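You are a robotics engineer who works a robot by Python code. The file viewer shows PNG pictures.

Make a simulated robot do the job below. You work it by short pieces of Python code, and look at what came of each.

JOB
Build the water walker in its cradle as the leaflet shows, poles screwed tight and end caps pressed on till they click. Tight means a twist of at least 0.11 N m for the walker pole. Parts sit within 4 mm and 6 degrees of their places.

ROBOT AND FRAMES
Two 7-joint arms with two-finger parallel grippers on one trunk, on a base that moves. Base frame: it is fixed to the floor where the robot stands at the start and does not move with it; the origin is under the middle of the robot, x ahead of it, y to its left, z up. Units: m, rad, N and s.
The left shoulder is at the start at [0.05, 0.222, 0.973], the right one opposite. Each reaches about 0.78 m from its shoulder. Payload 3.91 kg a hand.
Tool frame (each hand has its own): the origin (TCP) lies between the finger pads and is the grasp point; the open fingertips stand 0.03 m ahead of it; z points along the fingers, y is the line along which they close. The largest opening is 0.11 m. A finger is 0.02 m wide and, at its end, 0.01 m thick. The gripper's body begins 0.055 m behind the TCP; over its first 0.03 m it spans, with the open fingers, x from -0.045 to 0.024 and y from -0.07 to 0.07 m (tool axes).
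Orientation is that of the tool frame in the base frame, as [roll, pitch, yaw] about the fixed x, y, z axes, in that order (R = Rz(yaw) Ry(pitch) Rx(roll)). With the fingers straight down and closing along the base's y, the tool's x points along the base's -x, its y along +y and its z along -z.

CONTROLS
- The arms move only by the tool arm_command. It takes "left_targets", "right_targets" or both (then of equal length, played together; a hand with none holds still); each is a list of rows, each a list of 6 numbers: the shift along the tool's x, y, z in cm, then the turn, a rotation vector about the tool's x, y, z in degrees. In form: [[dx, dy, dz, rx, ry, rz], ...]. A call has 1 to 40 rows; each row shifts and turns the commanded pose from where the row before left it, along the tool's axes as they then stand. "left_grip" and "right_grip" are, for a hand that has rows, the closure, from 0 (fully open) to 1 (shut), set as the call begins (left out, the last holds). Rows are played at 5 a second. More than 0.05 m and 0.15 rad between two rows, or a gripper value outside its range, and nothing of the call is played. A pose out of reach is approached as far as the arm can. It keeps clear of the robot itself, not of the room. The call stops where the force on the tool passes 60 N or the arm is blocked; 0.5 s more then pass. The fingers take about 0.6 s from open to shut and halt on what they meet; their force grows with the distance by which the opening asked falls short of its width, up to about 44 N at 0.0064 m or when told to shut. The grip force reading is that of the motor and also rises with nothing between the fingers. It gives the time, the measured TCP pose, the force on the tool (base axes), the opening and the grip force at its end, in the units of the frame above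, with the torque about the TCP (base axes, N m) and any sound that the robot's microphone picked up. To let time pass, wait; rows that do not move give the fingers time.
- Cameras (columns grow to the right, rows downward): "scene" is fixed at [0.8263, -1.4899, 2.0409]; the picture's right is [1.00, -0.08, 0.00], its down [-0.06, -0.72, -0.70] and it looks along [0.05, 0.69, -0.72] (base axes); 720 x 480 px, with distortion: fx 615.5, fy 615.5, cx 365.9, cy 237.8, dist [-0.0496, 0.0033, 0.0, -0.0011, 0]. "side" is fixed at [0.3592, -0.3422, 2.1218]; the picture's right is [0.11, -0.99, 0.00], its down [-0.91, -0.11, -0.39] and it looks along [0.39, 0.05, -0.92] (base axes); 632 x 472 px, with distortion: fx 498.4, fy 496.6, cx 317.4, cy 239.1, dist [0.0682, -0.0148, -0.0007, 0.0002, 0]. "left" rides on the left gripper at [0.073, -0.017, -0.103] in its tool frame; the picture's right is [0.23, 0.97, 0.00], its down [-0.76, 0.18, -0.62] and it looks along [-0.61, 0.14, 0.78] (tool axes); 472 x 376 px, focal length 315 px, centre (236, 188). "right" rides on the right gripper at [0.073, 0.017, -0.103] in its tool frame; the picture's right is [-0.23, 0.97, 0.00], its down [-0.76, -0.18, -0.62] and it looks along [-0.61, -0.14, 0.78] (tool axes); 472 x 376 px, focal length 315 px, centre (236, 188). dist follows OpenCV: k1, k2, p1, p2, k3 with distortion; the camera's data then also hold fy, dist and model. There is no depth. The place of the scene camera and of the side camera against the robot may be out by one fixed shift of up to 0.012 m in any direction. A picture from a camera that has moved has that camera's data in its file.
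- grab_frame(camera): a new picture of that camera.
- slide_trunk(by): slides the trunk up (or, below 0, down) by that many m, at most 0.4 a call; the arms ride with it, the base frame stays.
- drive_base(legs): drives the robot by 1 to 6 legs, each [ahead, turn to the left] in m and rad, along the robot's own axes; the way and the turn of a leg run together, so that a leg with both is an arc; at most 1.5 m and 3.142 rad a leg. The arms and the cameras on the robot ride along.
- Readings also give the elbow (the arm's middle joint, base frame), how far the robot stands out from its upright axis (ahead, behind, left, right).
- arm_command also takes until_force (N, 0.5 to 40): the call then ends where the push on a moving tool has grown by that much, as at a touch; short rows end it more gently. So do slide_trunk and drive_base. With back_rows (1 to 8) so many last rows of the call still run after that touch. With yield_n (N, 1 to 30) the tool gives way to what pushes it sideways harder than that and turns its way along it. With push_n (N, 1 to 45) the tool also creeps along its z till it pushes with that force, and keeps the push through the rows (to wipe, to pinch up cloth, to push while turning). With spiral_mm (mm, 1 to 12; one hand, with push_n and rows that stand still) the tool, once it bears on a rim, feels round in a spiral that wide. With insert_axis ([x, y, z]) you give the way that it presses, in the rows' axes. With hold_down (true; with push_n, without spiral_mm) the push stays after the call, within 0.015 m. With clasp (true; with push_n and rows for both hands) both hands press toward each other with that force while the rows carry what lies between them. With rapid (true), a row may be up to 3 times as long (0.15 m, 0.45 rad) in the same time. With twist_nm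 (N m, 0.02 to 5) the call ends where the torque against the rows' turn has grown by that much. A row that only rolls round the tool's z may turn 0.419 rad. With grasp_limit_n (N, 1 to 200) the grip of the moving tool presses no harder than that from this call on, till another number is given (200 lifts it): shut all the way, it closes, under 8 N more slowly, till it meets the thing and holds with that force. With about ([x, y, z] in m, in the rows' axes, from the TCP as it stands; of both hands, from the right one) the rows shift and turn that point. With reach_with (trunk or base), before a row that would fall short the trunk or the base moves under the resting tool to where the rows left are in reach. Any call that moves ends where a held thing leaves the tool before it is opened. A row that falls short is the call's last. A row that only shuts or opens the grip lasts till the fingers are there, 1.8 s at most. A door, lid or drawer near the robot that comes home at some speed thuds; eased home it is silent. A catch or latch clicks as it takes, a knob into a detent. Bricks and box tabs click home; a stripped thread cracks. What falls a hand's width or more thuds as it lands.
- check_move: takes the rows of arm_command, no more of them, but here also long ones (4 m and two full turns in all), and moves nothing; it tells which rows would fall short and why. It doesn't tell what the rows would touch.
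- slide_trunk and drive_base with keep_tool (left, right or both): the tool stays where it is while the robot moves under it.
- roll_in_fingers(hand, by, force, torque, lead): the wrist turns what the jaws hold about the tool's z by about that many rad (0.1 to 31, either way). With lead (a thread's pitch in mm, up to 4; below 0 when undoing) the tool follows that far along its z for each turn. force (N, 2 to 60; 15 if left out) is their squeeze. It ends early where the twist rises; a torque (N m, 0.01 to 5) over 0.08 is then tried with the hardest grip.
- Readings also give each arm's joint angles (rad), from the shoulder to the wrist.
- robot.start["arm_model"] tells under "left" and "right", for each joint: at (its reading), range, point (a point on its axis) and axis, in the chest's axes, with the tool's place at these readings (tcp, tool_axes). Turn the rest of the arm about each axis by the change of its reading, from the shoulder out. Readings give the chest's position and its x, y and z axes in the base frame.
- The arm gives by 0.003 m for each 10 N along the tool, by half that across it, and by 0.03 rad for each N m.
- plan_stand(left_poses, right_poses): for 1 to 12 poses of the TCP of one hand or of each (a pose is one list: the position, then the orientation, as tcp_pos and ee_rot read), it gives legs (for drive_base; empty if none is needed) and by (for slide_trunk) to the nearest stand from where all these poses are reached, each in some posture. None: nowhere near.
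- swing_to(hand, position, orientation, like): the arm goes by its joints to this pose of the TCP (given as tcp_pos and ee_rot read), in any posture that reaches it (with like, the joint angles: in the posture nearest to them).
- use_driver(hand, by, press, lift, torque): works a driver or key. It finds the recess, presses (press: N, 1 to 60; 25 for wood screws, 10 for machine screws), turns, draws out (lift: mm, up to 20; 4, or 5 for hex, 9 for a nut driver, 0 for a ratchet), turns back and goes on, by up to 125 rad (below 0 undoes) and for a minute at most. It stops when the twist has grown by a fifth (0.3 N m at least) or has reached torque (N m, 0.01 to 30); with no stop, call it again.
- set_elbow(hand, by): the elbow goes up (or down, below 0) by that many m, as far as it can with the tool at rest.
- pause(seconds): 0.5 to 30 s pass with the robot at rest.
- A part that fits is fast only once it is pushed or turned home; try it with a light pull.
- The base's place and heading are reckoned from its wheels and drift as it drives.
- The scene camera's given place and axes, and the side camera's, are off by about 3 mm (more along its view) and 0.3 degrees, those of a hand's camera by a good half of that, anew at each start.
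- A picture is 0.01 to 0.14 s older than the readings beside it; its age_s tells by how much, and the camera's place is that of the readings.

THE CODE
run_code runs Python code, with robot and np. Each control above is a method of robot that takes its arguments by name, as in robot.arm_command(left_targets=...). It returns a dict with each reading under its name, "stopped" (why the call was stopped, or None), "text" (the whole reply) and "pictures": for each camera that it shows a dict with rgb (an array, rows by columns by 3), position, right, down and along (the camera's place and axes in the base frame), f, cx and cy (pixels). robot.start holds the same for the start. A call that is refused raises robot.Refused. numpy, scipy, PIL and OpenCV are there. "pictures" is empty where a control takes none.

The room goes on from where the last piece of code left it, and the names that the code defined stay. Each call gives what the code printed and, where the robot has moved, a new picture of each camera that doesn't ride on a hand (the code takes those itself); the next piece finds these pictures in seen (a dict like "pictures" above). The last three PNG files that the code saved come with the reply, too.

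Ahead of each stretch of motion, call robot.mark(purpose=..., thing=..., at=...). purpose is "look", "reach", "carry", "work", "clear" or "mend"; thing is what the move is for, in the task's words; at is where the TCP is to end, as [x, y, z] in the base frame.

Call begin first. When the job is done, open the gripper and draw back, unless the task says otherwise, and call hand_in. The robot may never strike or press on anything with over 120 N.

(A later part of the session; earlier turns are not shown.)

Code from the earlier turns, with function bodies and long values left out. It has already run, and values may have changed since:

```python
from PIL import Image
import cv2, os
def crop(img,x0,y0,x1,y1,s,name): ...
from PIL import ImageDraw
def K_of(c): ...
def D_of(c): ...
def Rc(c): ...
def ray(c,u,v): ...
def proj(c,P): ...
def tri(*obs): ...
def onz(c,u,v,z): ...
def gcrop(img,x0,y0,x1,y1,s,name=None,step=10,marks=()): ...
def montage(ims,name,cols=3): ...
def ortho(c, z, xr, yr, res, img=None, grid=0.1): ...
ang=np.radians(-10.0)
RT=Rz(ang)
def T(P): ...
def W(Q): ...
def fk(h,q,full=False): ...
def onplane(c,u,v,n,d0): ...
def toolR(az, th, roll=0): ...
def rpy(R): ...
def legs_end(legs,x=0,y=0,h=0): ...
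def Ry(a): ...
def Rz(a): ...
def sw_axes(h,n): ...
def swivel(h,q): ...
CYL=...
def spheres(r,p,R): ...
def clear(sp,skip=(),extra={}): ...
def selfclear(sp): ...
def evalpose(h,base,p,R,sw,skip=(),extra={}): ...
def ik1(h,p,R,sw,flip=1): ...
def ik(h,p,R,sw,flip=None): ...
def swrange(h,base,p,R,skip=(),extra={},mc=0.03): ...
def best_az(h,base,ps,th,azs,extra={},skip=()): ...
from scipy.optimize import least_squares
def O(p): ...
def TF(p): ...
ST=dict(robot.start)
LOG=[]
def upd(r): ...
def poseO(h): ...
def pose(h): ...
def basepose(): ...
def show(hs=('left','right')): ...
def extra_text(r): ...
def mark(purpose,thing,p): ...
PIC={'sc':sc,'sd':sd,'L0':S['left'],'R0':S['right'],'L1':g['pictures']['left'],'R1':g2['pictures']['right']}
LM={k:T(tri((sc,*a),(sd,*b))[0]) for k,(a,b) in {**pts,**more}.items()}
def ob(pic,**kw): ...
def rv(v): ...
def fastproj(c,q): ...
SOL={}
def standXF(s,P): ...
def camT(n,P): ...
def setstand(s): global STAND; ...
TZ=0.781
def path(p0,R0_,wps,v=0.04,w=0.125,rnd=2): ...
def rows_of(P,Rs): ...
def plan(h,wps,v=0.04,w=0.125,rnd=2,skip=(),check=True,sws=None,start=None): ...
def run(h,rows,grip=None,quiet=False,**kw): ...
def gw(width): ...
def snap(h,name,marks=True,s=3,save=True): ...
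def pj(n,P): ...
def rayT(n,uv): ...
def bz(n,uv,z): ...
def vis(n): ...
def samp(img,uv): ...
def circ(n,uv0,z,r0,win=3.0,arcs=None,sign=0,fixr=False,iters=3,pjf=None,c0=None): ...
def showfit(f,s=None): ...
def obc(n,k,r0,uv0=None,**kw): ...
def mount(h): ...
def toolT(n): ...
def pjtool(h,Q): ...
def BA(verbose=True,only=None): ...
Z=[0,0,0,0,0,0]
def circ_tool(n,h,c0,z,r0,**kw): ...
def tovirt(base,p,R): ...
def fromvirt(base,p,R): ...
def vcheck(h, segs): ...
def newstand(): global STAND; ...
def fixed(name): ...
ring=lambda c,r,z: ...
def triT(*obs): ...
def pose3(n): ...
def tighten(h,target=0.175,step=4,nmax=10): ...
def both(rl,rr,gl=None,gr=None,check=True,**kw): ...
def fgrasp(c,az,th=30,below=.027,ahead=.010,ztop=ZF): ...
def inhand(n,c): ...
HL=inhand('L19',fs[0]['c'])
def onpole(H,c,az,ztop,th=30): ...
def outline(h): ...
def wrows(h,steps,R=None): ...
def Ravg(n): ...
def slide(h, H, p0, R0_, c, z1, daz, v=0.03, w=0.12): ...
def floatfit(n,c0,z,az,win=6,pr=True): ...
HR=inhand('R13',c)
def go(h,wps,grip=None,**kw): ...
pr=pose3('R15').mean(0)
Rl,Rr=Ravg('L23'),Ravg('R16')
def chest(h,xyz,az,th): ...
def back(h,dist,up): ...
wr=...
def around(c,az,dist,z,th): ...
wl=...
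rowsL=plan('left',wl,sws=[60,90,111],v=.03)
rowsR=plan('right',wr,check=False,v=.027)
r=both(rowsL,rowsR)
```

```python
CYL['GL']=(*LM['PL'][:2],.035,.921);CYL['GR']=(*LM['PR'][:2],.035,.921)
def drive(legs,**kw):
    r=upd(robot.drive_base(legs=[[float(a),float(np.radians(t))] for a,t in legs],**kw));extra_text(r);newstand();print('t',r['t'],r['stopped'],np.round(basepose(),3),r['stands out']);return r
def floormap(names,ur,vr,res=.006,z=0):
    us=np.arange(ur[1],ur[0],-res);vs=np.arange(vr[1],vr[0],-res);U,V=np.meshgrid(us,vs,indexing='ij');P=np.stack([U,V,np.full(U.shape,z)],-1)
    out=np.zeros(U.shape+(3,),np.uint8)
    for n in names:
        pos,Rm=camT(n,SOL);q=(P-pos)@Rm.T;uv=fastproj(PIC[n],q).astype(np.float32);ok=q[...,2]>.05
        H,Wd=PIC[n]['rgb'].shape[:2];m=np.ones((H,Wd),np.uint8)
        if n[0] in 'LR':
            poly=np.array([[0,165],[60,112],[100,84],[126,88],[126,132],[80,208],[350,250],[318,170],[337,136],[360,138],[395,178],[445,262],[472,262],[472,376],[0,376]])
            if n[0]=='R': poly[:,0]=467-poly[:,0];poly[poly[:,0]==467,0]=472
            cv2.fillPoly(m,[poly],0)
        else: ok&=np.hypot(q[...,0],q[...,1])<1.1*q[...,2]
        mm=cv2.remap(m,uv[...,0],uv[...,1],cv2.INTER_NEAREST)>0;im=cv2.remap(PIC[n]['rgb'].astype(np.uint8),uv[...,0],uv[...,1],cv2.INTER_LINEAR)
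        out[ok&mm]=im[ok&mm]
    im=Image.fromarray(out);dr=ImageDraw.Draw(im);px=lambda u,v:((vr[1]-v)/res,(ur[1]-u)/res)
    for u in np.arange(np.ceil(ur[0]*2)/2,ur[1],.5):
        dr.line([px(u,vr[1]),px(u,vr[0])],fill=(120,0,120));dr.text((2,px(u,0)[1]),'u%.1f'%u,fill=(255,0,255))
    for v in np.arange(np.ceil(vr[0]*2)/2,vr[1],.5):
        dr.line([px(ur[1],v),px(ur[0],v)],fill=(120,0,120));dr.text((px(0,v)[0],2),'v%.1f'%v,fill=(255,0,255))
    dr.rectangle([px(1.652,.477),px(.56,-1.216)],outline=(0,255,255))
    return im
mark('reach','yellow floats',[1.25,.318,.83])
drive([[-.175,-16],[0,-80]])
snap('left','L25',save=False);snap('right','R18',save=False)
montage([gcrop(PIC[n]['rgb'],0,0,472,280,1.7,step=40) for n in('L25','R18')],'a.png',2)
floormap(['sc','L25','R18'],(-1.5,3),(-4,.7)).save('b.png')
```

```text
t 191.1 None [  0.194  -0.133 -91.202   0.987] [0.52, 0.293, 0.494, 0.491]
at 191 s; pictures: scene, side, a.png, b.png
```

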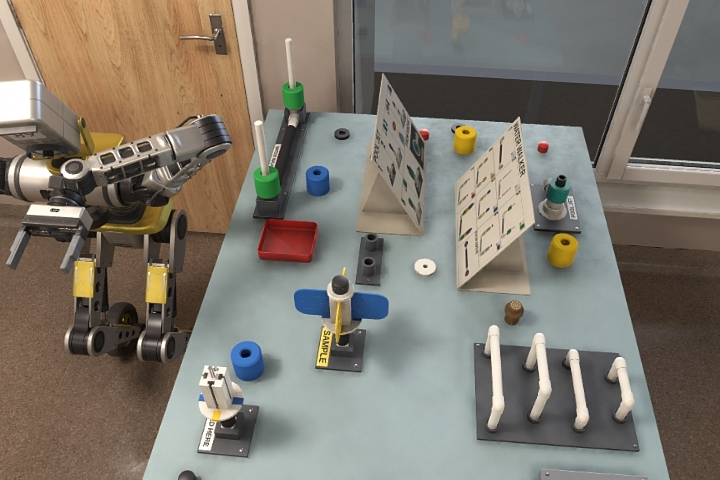

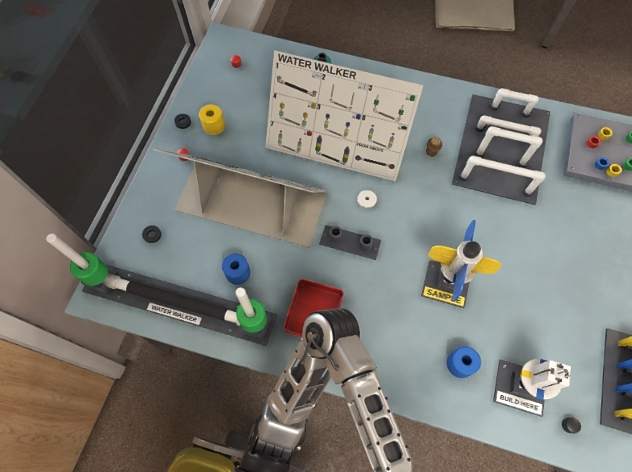

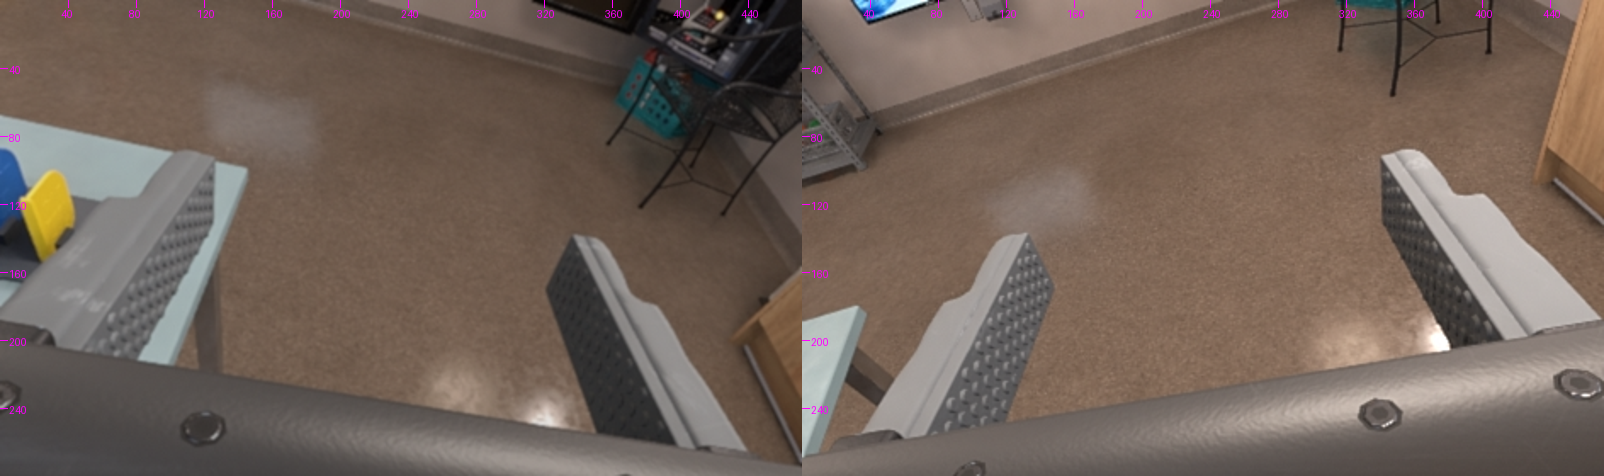

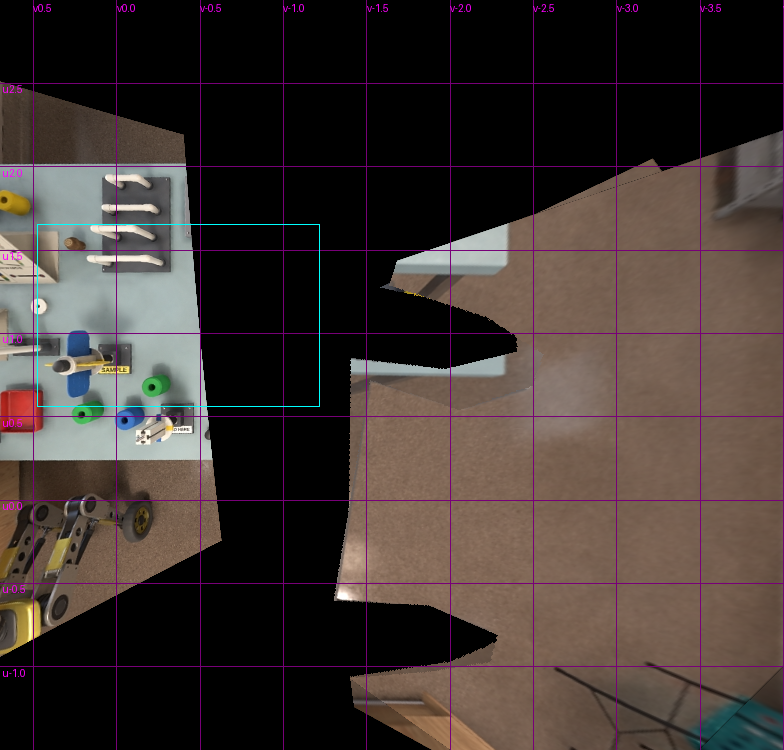

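```python
print(bz('L25',(146,99),TZ),bz('R18',(35,180.5),TZ),bz('L25',(0,68),TZ),bz('L25',(92,212),TZ))
b=basepose();drive([[1.05,0],[.79,-b[2]]])
snap('left','L26',save=False);snap('right','R19',save=False)
montage([gcrop(PIC[n]['rgb'],0,0,472,280,1.7,step=40) for n in('L26','R19')],'a.png',2)
floormap(['R17','L24','sd','L26','R19'],(0,4.5),(-4,.7)).save('b.png')
```

```text
[ 0.5362 -1.2278  0.781 ] [ 0.5281 -1.2166  0.781 ] [ 0.88   -1.2334  0.781 ] [ 0.5561 -0.865   0.781 ]
  >> cut short: leg 2
t 200.6 None [ 0.656 -1.697 -3.203  0.987] [0.521, 0.293, 0.494, 0.491]
at 201 s; pictures: scene, side, a.png, b.png
```

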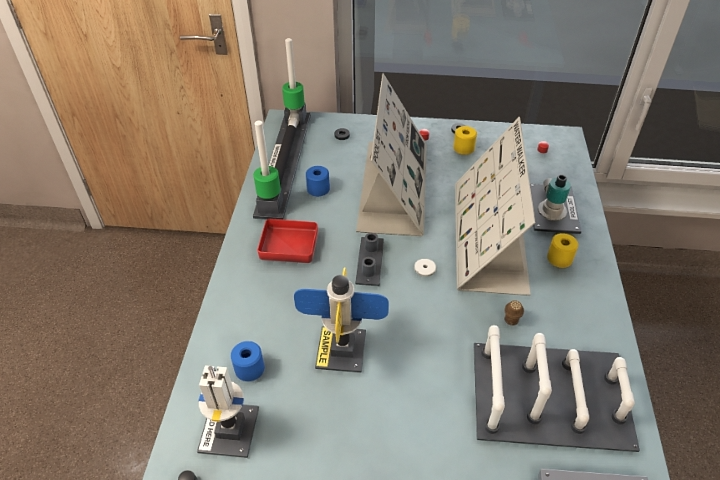

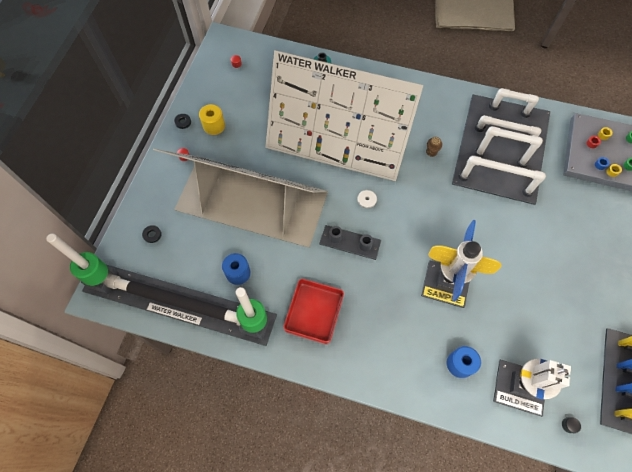

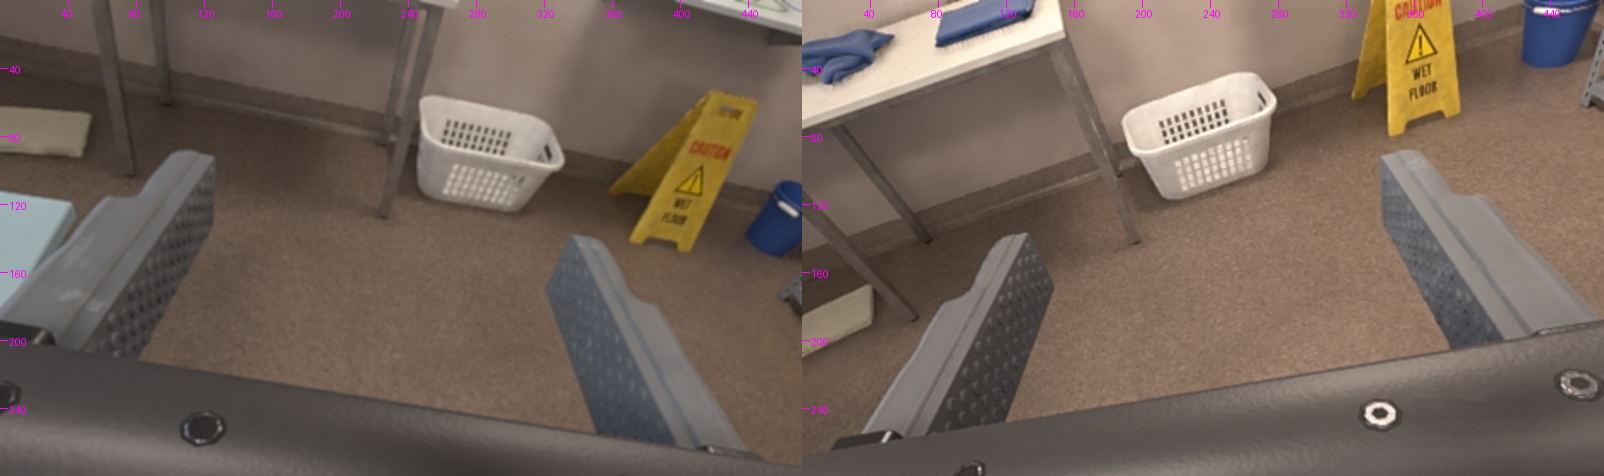

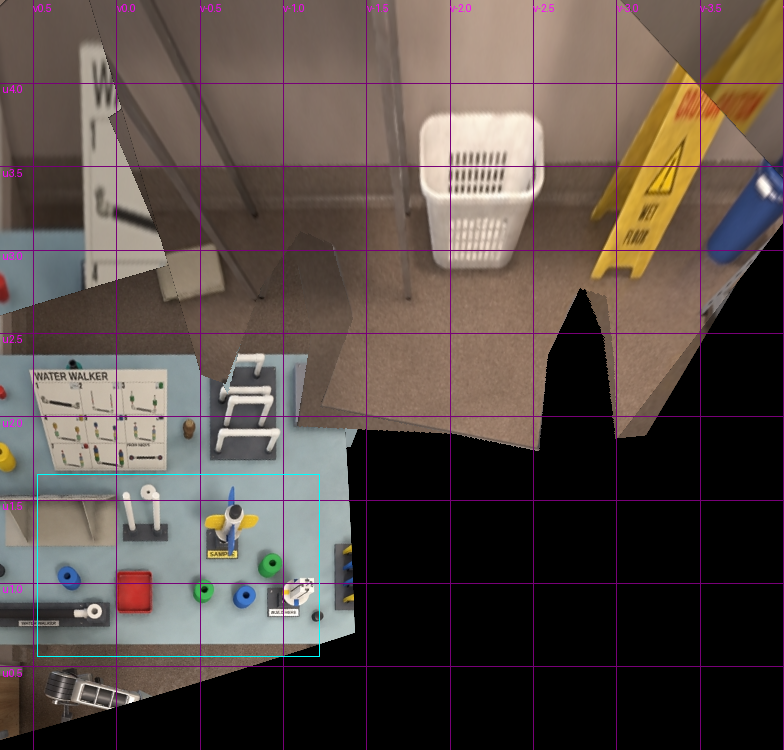

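```python
print(LOG[-1]['text'])
print(bz('L26',(42,119),TZ),bz('L26',(0,112),TZ),bz('L26',(0,173),TZ),'leg',bz('L26',(77,103),0),bz('R19',(66,187),0),bz('sd',(544,46),0))
```

```text
t: 200.6
left_tcp_pos: [0.8559, -1.7108, 1.1881]
left_ee_rot: [-3.131, -1.394, -0.242]
left_contact_force: [0.6, -0.2, 0.1]
left_moment: [-0.03, 0.01, 0.03]
left_grip_width: 0.0959
left_grasp_force: 0.1
left_joint angles: [-0.216, 2.354, 0.85, 2.047, -2.002, 0.939, 1.412]
left_elbow: [0.5461, -1.4078, 1.203]
right_tcp_pos: [0.7642, -2.0991, 1.1891]
right_ee_rot: [3.14, -1.394, -0.368]
right_contact_force: [-0.1, 0.1, -0.1]
right_moment: [0.02, 0.0, -0.01]
right_grip_width: 0.0963
right_grasp_force: 0.0
right_joint angles: [2.335, 0.85, -1.578, 2.03, -2.208, 1.468, 1.283]
right_elbow: [0.4357, -2.2613, 1.1339]
trunk travel left (down, up): [-0.229, 0.253]
robot x, y, heading: [0.342, -1.7968, -0.23]
stands out: [0.521, 0.293, 0.494, 0.491]
chest position: [0.3409, -1.7952, 0.9873]
chest axes: [[0.9729, -0.2313, -0.0001], [0.2313, 0.9729, 0.0], [0.0001, 0.0, 1.0]]
cut short: leg 2
[ 1.6218 -1.197   0.781 ] [ 1.6225 -1.1152  0.781 ] [ 1.4596 -1.1851  0.781 ] leg [ 2.6947 -0.8407  0.    ] [ 2.7051 -0.8363  0.    ] [ 2.7194 -0.8665  0.    ]
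at 201 s; pictures: none, as the robot has not moved
```

```python
b=basepose();b0=[b[0]+.028,b[1]-.022,np.radians(b[2])]
legs=[[.93,8],[.70,85],[1.0,1]]
print(legs_end([[a,np.radians(t)] for a,t in legs],*b0))
drive(legs)
snap('left','L27',s=2.5);snap('right','R20',s=2.5);print(vis('L27'),vis('R20'))
```

```text
(np.float64(2.0407556373261437), np.float64(-0.23725947373837097), np.float64(1.58471159180453))
  >> cut short: leg 2
t 214.0 None [ 1.96  -0.217 94.357  0.988] [0.52, 0.293, 0.494, 0.491]
{'cap2': array([ 32.1, 273.7]), 'cFL': array([161.9, 225.9])} {}
at 214 s; pictures: scene, side, L27.png, R20.png
```

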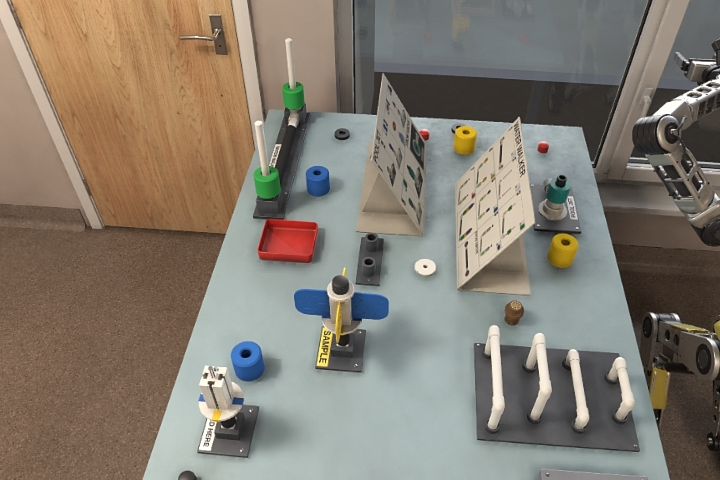

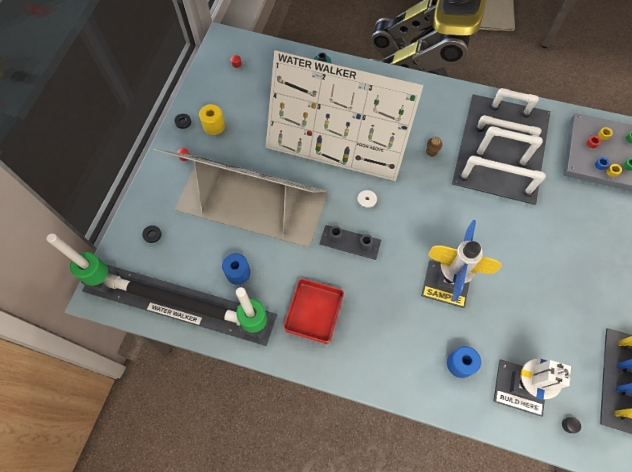

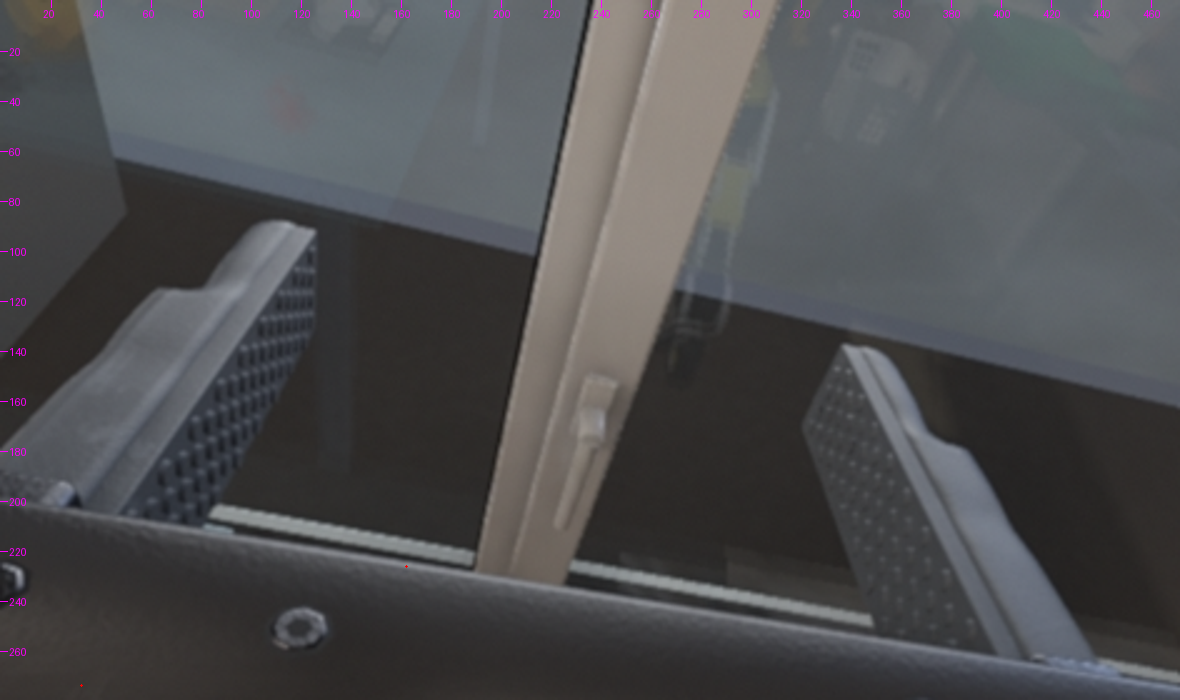

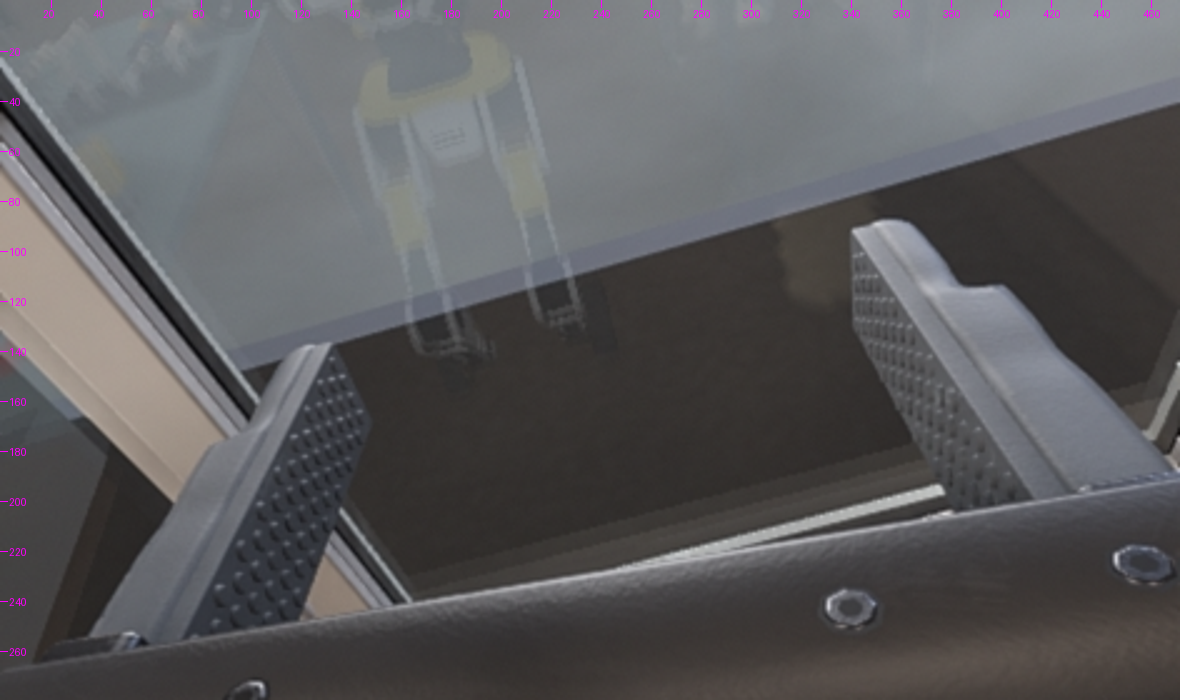

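```python
a_sc,a_sd=fixed('scene'),fixed('side')
kn=triT(('sc',(648,326)),('sd',(381,43)));hp=triT(('sc',(704,359)),('sd',(452,52)));print(kn,hp,np.degrees(np.arctan2(*(kn-hp)[[1,0]])))
print('elbow',bz('sc',(654,134),1.203),TF(ST['left_elbow']),'handle',triT(('sc',(646,97)),('L27',(236,167))))
print('sill line',bz('L27',[(85,204),(345,248)],.44))
montage([gcrop(a_sc,620,290,720,400,5,marks=[(648,326),(704,359)]),gcrop(a_sd,360,0,490,90,5,marks=[(381,43),(452,52)])],'a.png',2)
```

```text
[ 1.876  -0.1214  0.5477] [ 1.8901 -0.3631  0.6521] 93.33943299946526
elbow [ 1.6231 -0.1376  1.203 ] [ 1.5325 -0.1404  1.201 ] handle [1.7663 0.3963 1.002 ]
sill line [[1.3702 0.71   0.44  ]
 [2.2199 0.7702 0.44  ]]
at 214 s; pictures: a.png
```

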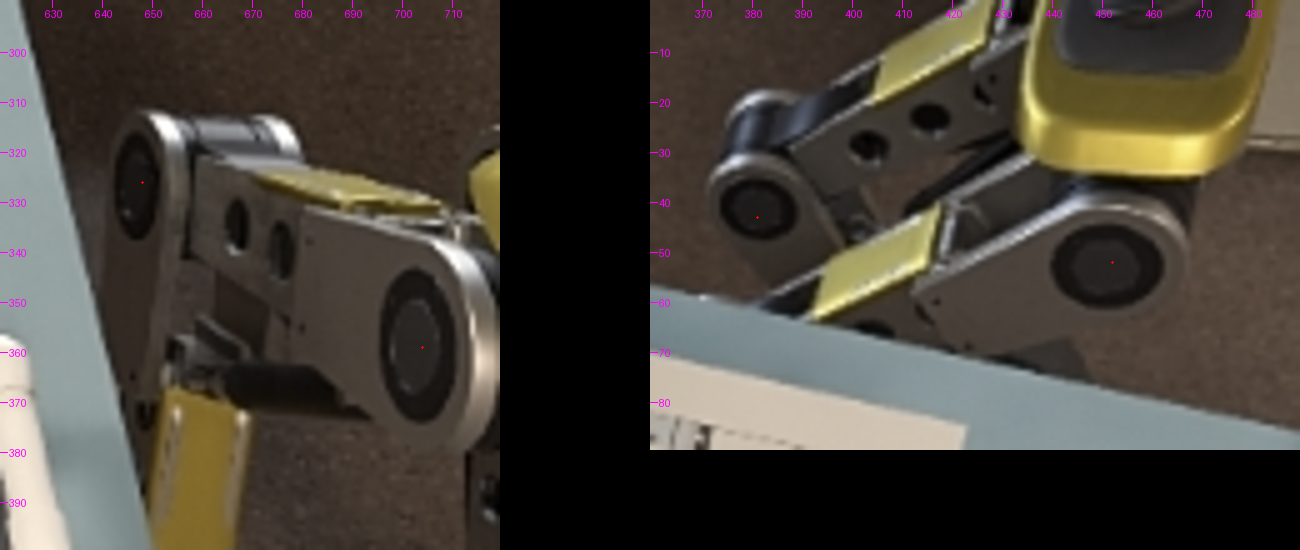

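```python
def setbase(u,v,hd):
    # make the current stand's transform put the chest at (u,v,hd)
    ax=ST['chest axes'][0];a=np.arctan2(ax[1],ax[0])-np.radians(hd)-ang;a=(a+np.pi)%(2*np.pi)-np.pi
    t=np.array(ST['chest position'])-RT@Rz(a)@[u,v,0];SOL['st%d'%STAND]=np.array([t[0],t[1],a]);setstand(STAND)
setbase(2.043,-.227,90.3);print(basepose())
LM['yel2']=bz('sc',(565,241.7),.846);print(LM['yel2'],LM['yel1'])
CYL['yel2']=(*LM['yel2'][:2],.035,.85)
def qline(h,B,p,R,sws=(40,60,80,100,120),skip=()):
    Rb=Rz(np.radians(B[2]));o=np.array([B[0],B[1],B[3]]);out=''
    for sw in sws:
        r=ik(h,Rb.T@(p-o),Rb.T@R,sw,1);e=evalpose(h,B,p,R,sw,skip)
        if r is None: return 'unreach'
        out+='\n     %d %s arm %.3f %s'%(sw,r['q'].round(2),*e['arm'])
    return 'D %.2f grip %.3f %s'%(r['D'],*e['grip'])+out
for B in([1.9,.02,180,.99],):
    print(B)
    for az in(175,195): print('R',az,qline('right',B,*fgrasp(LM['yel1'],az,33,.022,.012),skip=['yel1']))
    for az in(120,150): print('L',az,qline('left',B,*fgrasp(LM['yel2'],az,33,.022,.012),skip=['yel2']))
```

```text
[np.float64(2.0430000000000006), np.float64(-0.22700000000000006), np.float64(90.30000000000001), np.float64(0.9878148421619294)]
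[ 1.5005 -0.1505  0.846 ] [1.2426 0.3179 0.8455]
[1.9, 0.02, 180, 0.99]
R 175 D 0.45 grip 0.046 table
     40 [ 0.77  0.56 -0.44  1.55 -2.79  1.15  0.48] arm -0.022 table
     60 [ 0.94  0.75 -0.8   1.55 -2.66  1.05  0.73] arm 0.028 table
     80 [ 1.25  0.88 -1.27  1.55 -2.55  0.92  0.98] arm 0.089 table
     100 [ 1.63  0.88 -1.82  1.55 -2.48  0.78  1.25] arm 0.109 table
     120 [ 1.94  0.77 -2.31  1.55 -2.47  0.62  1.56] arm 0.109 table
R 195 D 0.46 grip 0.046 table
     40 [ 0.76  0.63 -0.35  1.46 -2.33  1.02 -0.02] arm -0.012 table
     60 [ 0.92  0.83 -0.72  1.46 -2.19  0.84  0.17] arm 0.035 table
     80 [ 1.22  0.96 -1.22  1.46 -2.07  0.64  0.35] arm 0.093 table
     100 [ 1.62  0.97 -1.82  1.46 -1.99  0.43  0.56] arm 0.109 table
     120 [ 1.95  0.85 -2.34  1.46 -2.04  0.21  0.88] arm 0.109 table
L 120 D 0.29 grip 0.046 table
     40 [ 0.14  0.7   0.06  2.26 -1.75  1.34 -0.43] arm 0.036 table
     60 [ 0.16  1.02 -0.11  2.26 -1.62  1.02 -0.39] arm 0.067 table
     80 [ 0.39  1.31 -0.49  2.26 -1.47  0.7  -0.4 ] arm 0.060 hurd
     100 [ 2.01  1.4  -2.24  2.26 -1.21  0.39 -0.54] arm 0.065 hurd
     120 [-0.59  2.01  0.21  2.26 -0.17  0.16 -1.47] arm 0.082 hurd
L 150 D 0.21 grip 0.046 table
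     40 [ 0.07  0.67 -0.07  2.54 -2.41  1.32  0.22] arm 0.057 table
     60 [ 0.14  0.99 -0.25  2.54 -2.42  1.09  0.49] arm 0.080 table
     80 [ 0.51  1.29 -0.71  2.54 -2.51  0.88  0.81] arm 0.102 hurd
     100 [ 1.91  1.34 -2.2   2.54 -2.71  0.71  1.21] arm 0.104 hurd
     120 [-0.69  2.07  0.31  2.54 -3.05  0.61  1.75] arm 0.109 table
at 214 s; pictures: none, as the robot has not moved
```

```python
drive([[.16,0],[.165,89.5]])
snap('left','L28',s=2.5);snap('right','R21',s=2.5);print(vis('L28'),vis('R21'))
```

```text
t 219.4 None [   1.942    0.026 -179.13     0.988] [0.52, 0.293, 0.494, 0.491]
{'sockL': array([410.4, 100.6]), 'sockR': array([275.,  67.]), 'pole1': array([242.2,  31.5]), 'pole2': array([191.2,  18.4]), 'blue1': array([310.8, 100.6]), 'blue2': array([73.2, 29.5]), 'green1': array([130.6,  47.5]), 'green2': array([10.5, 39.8]), 'yel1': array([459.9, 264.9]), 'wash1': array([395.9, 146.8]), 'white': array([180.9, 185.6]), 'WWtopR': array([ 88. , 188.3]), 'WWbotR': array([135.3, 215.7]), 'PJbaseR': array([242.2, 137.3]), 'cap1': array([439.6, 224.8]), 'cNL': array([405. , 104.1]), 'sampNL': array([109.6,  94.8]), 'sampFL': array([ 93.9, 121.8])} {'sockL': array([282.5,  42.6]), 'sockR': array([136.7,  87. ]), 'pole1': array([ 9.1, 98.9]), 'blue1': array([170.4, 102.2]), 'green1': array([  5.2, 142. ]), 'yel1': array([318.5, 206.2]), 'wash1': array([279. ,  98.4]), 'white': array([ 54. , 248.8]), 'WWtopL': array([168.5, 233.3]), 'PJbaseR': array([117.5, 171. ]), 'cap1': array([320.1, 163.9]), 'wash2': array([370.4, 203.7]), 'cNL': array([295.7,  44. ]), 'sampNL': array([  1.1, 191.6])}
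at 219 s; pictures: scene, side, L28.png, R21.png
```

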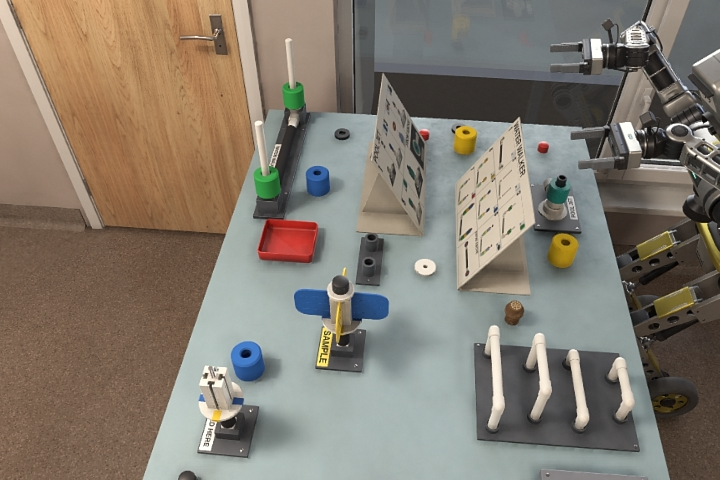

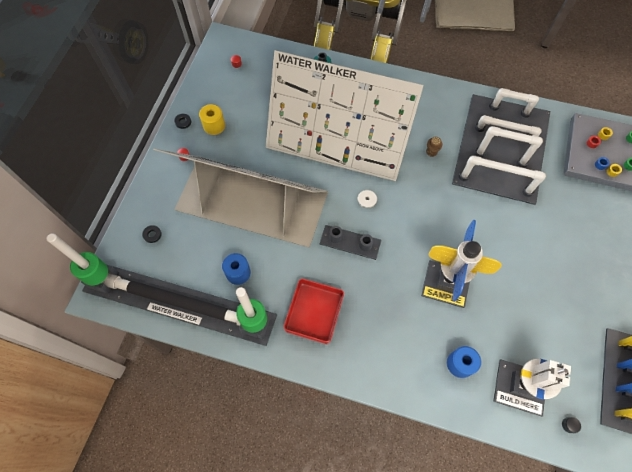

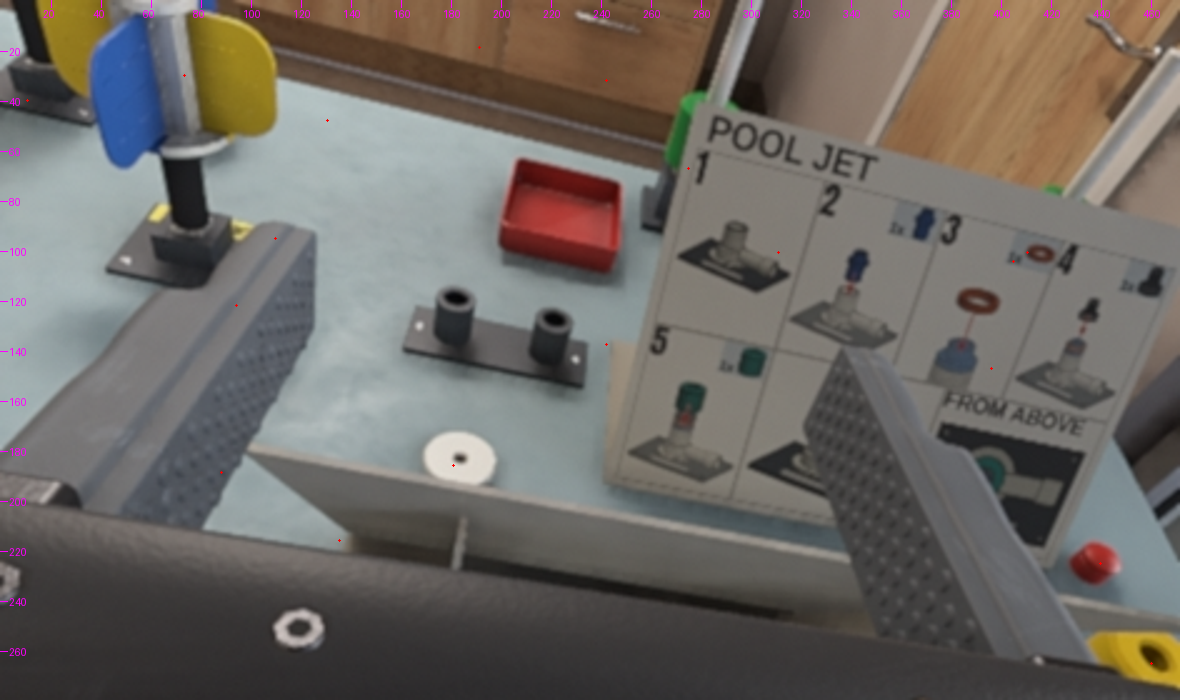

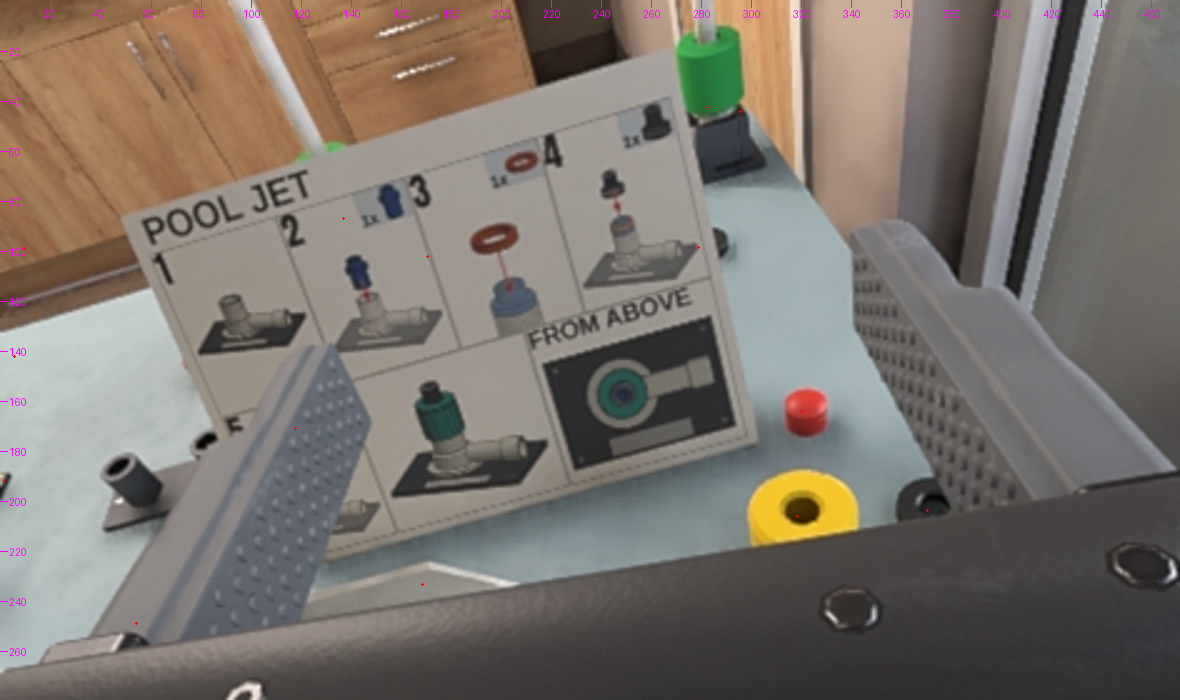

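```python
def locate(obs):
    k='st%d'%STAND
    def res(x):
        SOL[k]=x;return np.concatenate([pj(n,LM[l] if isinstance(l,str) else l)-uv for n,l,uv in obs])
    s=least_squares(res,SOL[k].copy(),loss='soft_l1',x_scale=.003);e=res(s.x);setstand(STAND);print('resid',e.round(1),'base',np.round(basepose(),4))
locate([('L28','white',(183.6,183)),('L28','yel1',(461,262)),('L28','cap1',(439.5,222)),('L28','PJbaseR',(244.5,136)),('R21','yel1',(320.5,203.5)),('R21','cap1',(322,161)),('R21','cNL',(297,42.5))])
print('PJ botL',bz('R21',(303,177),TZ),'PJ topL',triT(('R21',(268,19)),('sd',(153,149)),('L24',(20,112))),'WWtopL',triT(('R21',(171,225)),('L24',(247,21)),('R17',(24,85))))
y1,Ry1=fgrasp(LM['yel1'],190,33,.022,.012);y2,Ry2=fgrasp(LM['yel2'],125,33,.022,.012)
dd=lambda az:Rz(np.radians(az))[:,0]
pre1=y1-.06*dd(190)+[0,0,.05];pre2=y2-.06*dd(125)+[0,0,.05]
wr=[([1.38,.32,1.0],toolR(187,28)),(pre1,Ry1)];wl=[([1.54,-.21,1.02],toolR(135,28)),(pre2,Ry2)]
plan('right',wr+[(y1,Ry1)],sws=[70,98,120],skip=['yel1'],v=.03);plan('left',wl+[(y2,Ry2)],sws=[70,100,122],skip=['yel2'],v=.03)
rowsR=plan('right',wr,check=False,v=.03);rowsL=plan('left',wl,check=False,v=.03)
```

```text
resid [ 0.4  0.3 -0.3  0.2  1.   0.9 -0.1 -0.1 -0.5 -1.1 -0.5  0.1  0.   0.2] base [   1.9489    0.023  -179.0122    0.9876]
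PJ botL [1.1224 0.3218 0.781 ] PJ topL [0.97   0.3214 1.0433] WWtopL [1.366  0.1339 1.0453]
  sw 70 arm 0.073 table @17 | grip 0.046 table @17 | self 0.047 mg 0.24 @0 Dmax 0.499 qend [ 1.17  0.78 -1.05  1.25 -2.18  0.73  0.32] unreach []
  sw 98 arm 0.109 table @17 | grip 0.046 table @17 | self 0.047 mg 0.46 @3 Dmax 0.499 qend [ 1.57  0.83 -1.74  1.25 -2.    0.47  0.57] unreach []
  sw 120 arm 0.109 table @17 | grip 0.046 table @17 | self 0.047 mg 0.18 @14 Dmax 0.499 qend [ 1.85  0.74 -2.26  1.25 -1.9   0.26  0.8 ] unreach []
  n 17 check: every row is in reach
  sw 70 arm 0.076 hurd @15 | grip 0.046 table @16 | self 0.065 mg 0.29 @6 Dmax 0.340 qend [ 0.56  1.12 -0.56  2.12 -1.63  0.83 -0.29] unreach []
  sw 100 arm 0.079 hurd @16 | grip 0.046 table @16 | self 0.065 mg 0.29 @6 Dmax 0.340 qend [ 1.8   1.27 -2.02  2.12 -1.3   0.37 -0.38] unreach []
  sw 122 arm 0.095 hurd @14 | grip 0.046 table @16 | self 0.065 mg 0.20 @0 Dmax 0.340 qend [-0.78  2.12  0.41  2.12 -0.    0.13 -1.52] unreach []
  n 16 check: every row is in reach
at 219 s; pictures: scene, side
```

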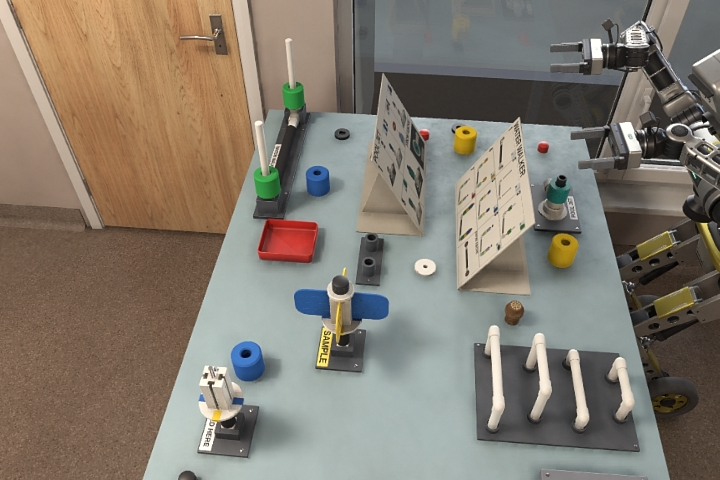

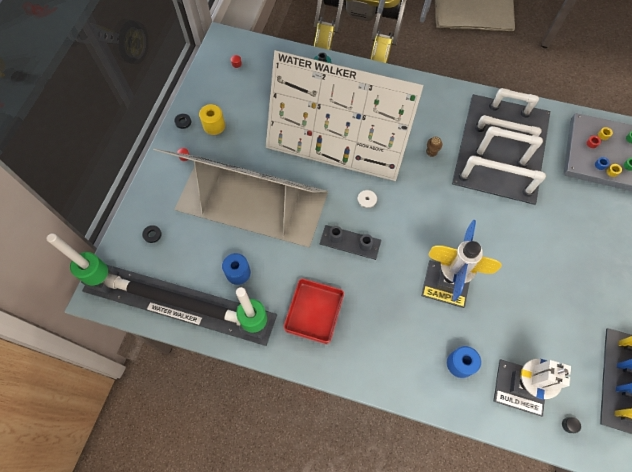

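```python
mark('reach','yellow floats',y1)
r=both(rowsL,rowsR)
snap('left','L29',save=False);snap('right','R22',save=False)
montage([gcrop(PIC[n]['rgb'],0,0,472,280,1.6,step=40,marks=pj(n,[LM['yel1'],LM['yel2']])) for n in('L29','R22')],'a.png',2)
cl,fl=floatfit('L29',LM['yel2'],.8495,125,win=8);cr,fr=floatfit('R22',LM['yel1'],.8495,190,win=8)
```

```text
both: every row is in reach
  >> left joints allow a turn about the tool's z of: [2.443, -5.411]
  >> right joints allow a turn about the tool's z of: [2.443, -4.014]
t 222.8 stopped None base [   1.9489    0.023  -179.0008    0.9876]
  left p [ 1.5436 -0.207   0.8827] z [-0.4825  0.6841 -0.547 ] x [-0.3156  0.4468  0.8371] 
    F [0.2, 0.7, 0.2] M [-0.04, 0.01, 0.01] w 0.0959 0.0 q [-0.49   1.66   0.447  2.203 -1.051  0.571 -0.585] sw 95 elbow [ 1.874 -0.496  1.011]
  right p [1.3108 0.3274 0.8859] z [-0.8261 -0.1452 -0.5445] x [-0.5369 -0.0907  0.8388] 
    F [-0.4, 1.2, 1.4] M [0.0, 0.01, 0.01] w 0.0963 0.1 q [ 1.751  1.031 -1.815  1.58  -2.056  0.597  0.709] sw 97 elbow [1.723 0.49  1.014]
L29 [ 1.5023 -0.1482  0.8465] r 0.0117 rms 0.06
L29 [ 1.5024 -0.1484  0.8495] r 0.0312 rms 0.08
R22 [1.2463 0.3167 0.8465] r 0.0117 rms 0.06
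R22 [1.2463 0.3167 0.8495] r 0.0313 rms 0.07
at 223 s; pictures: scene, side, a.png
```

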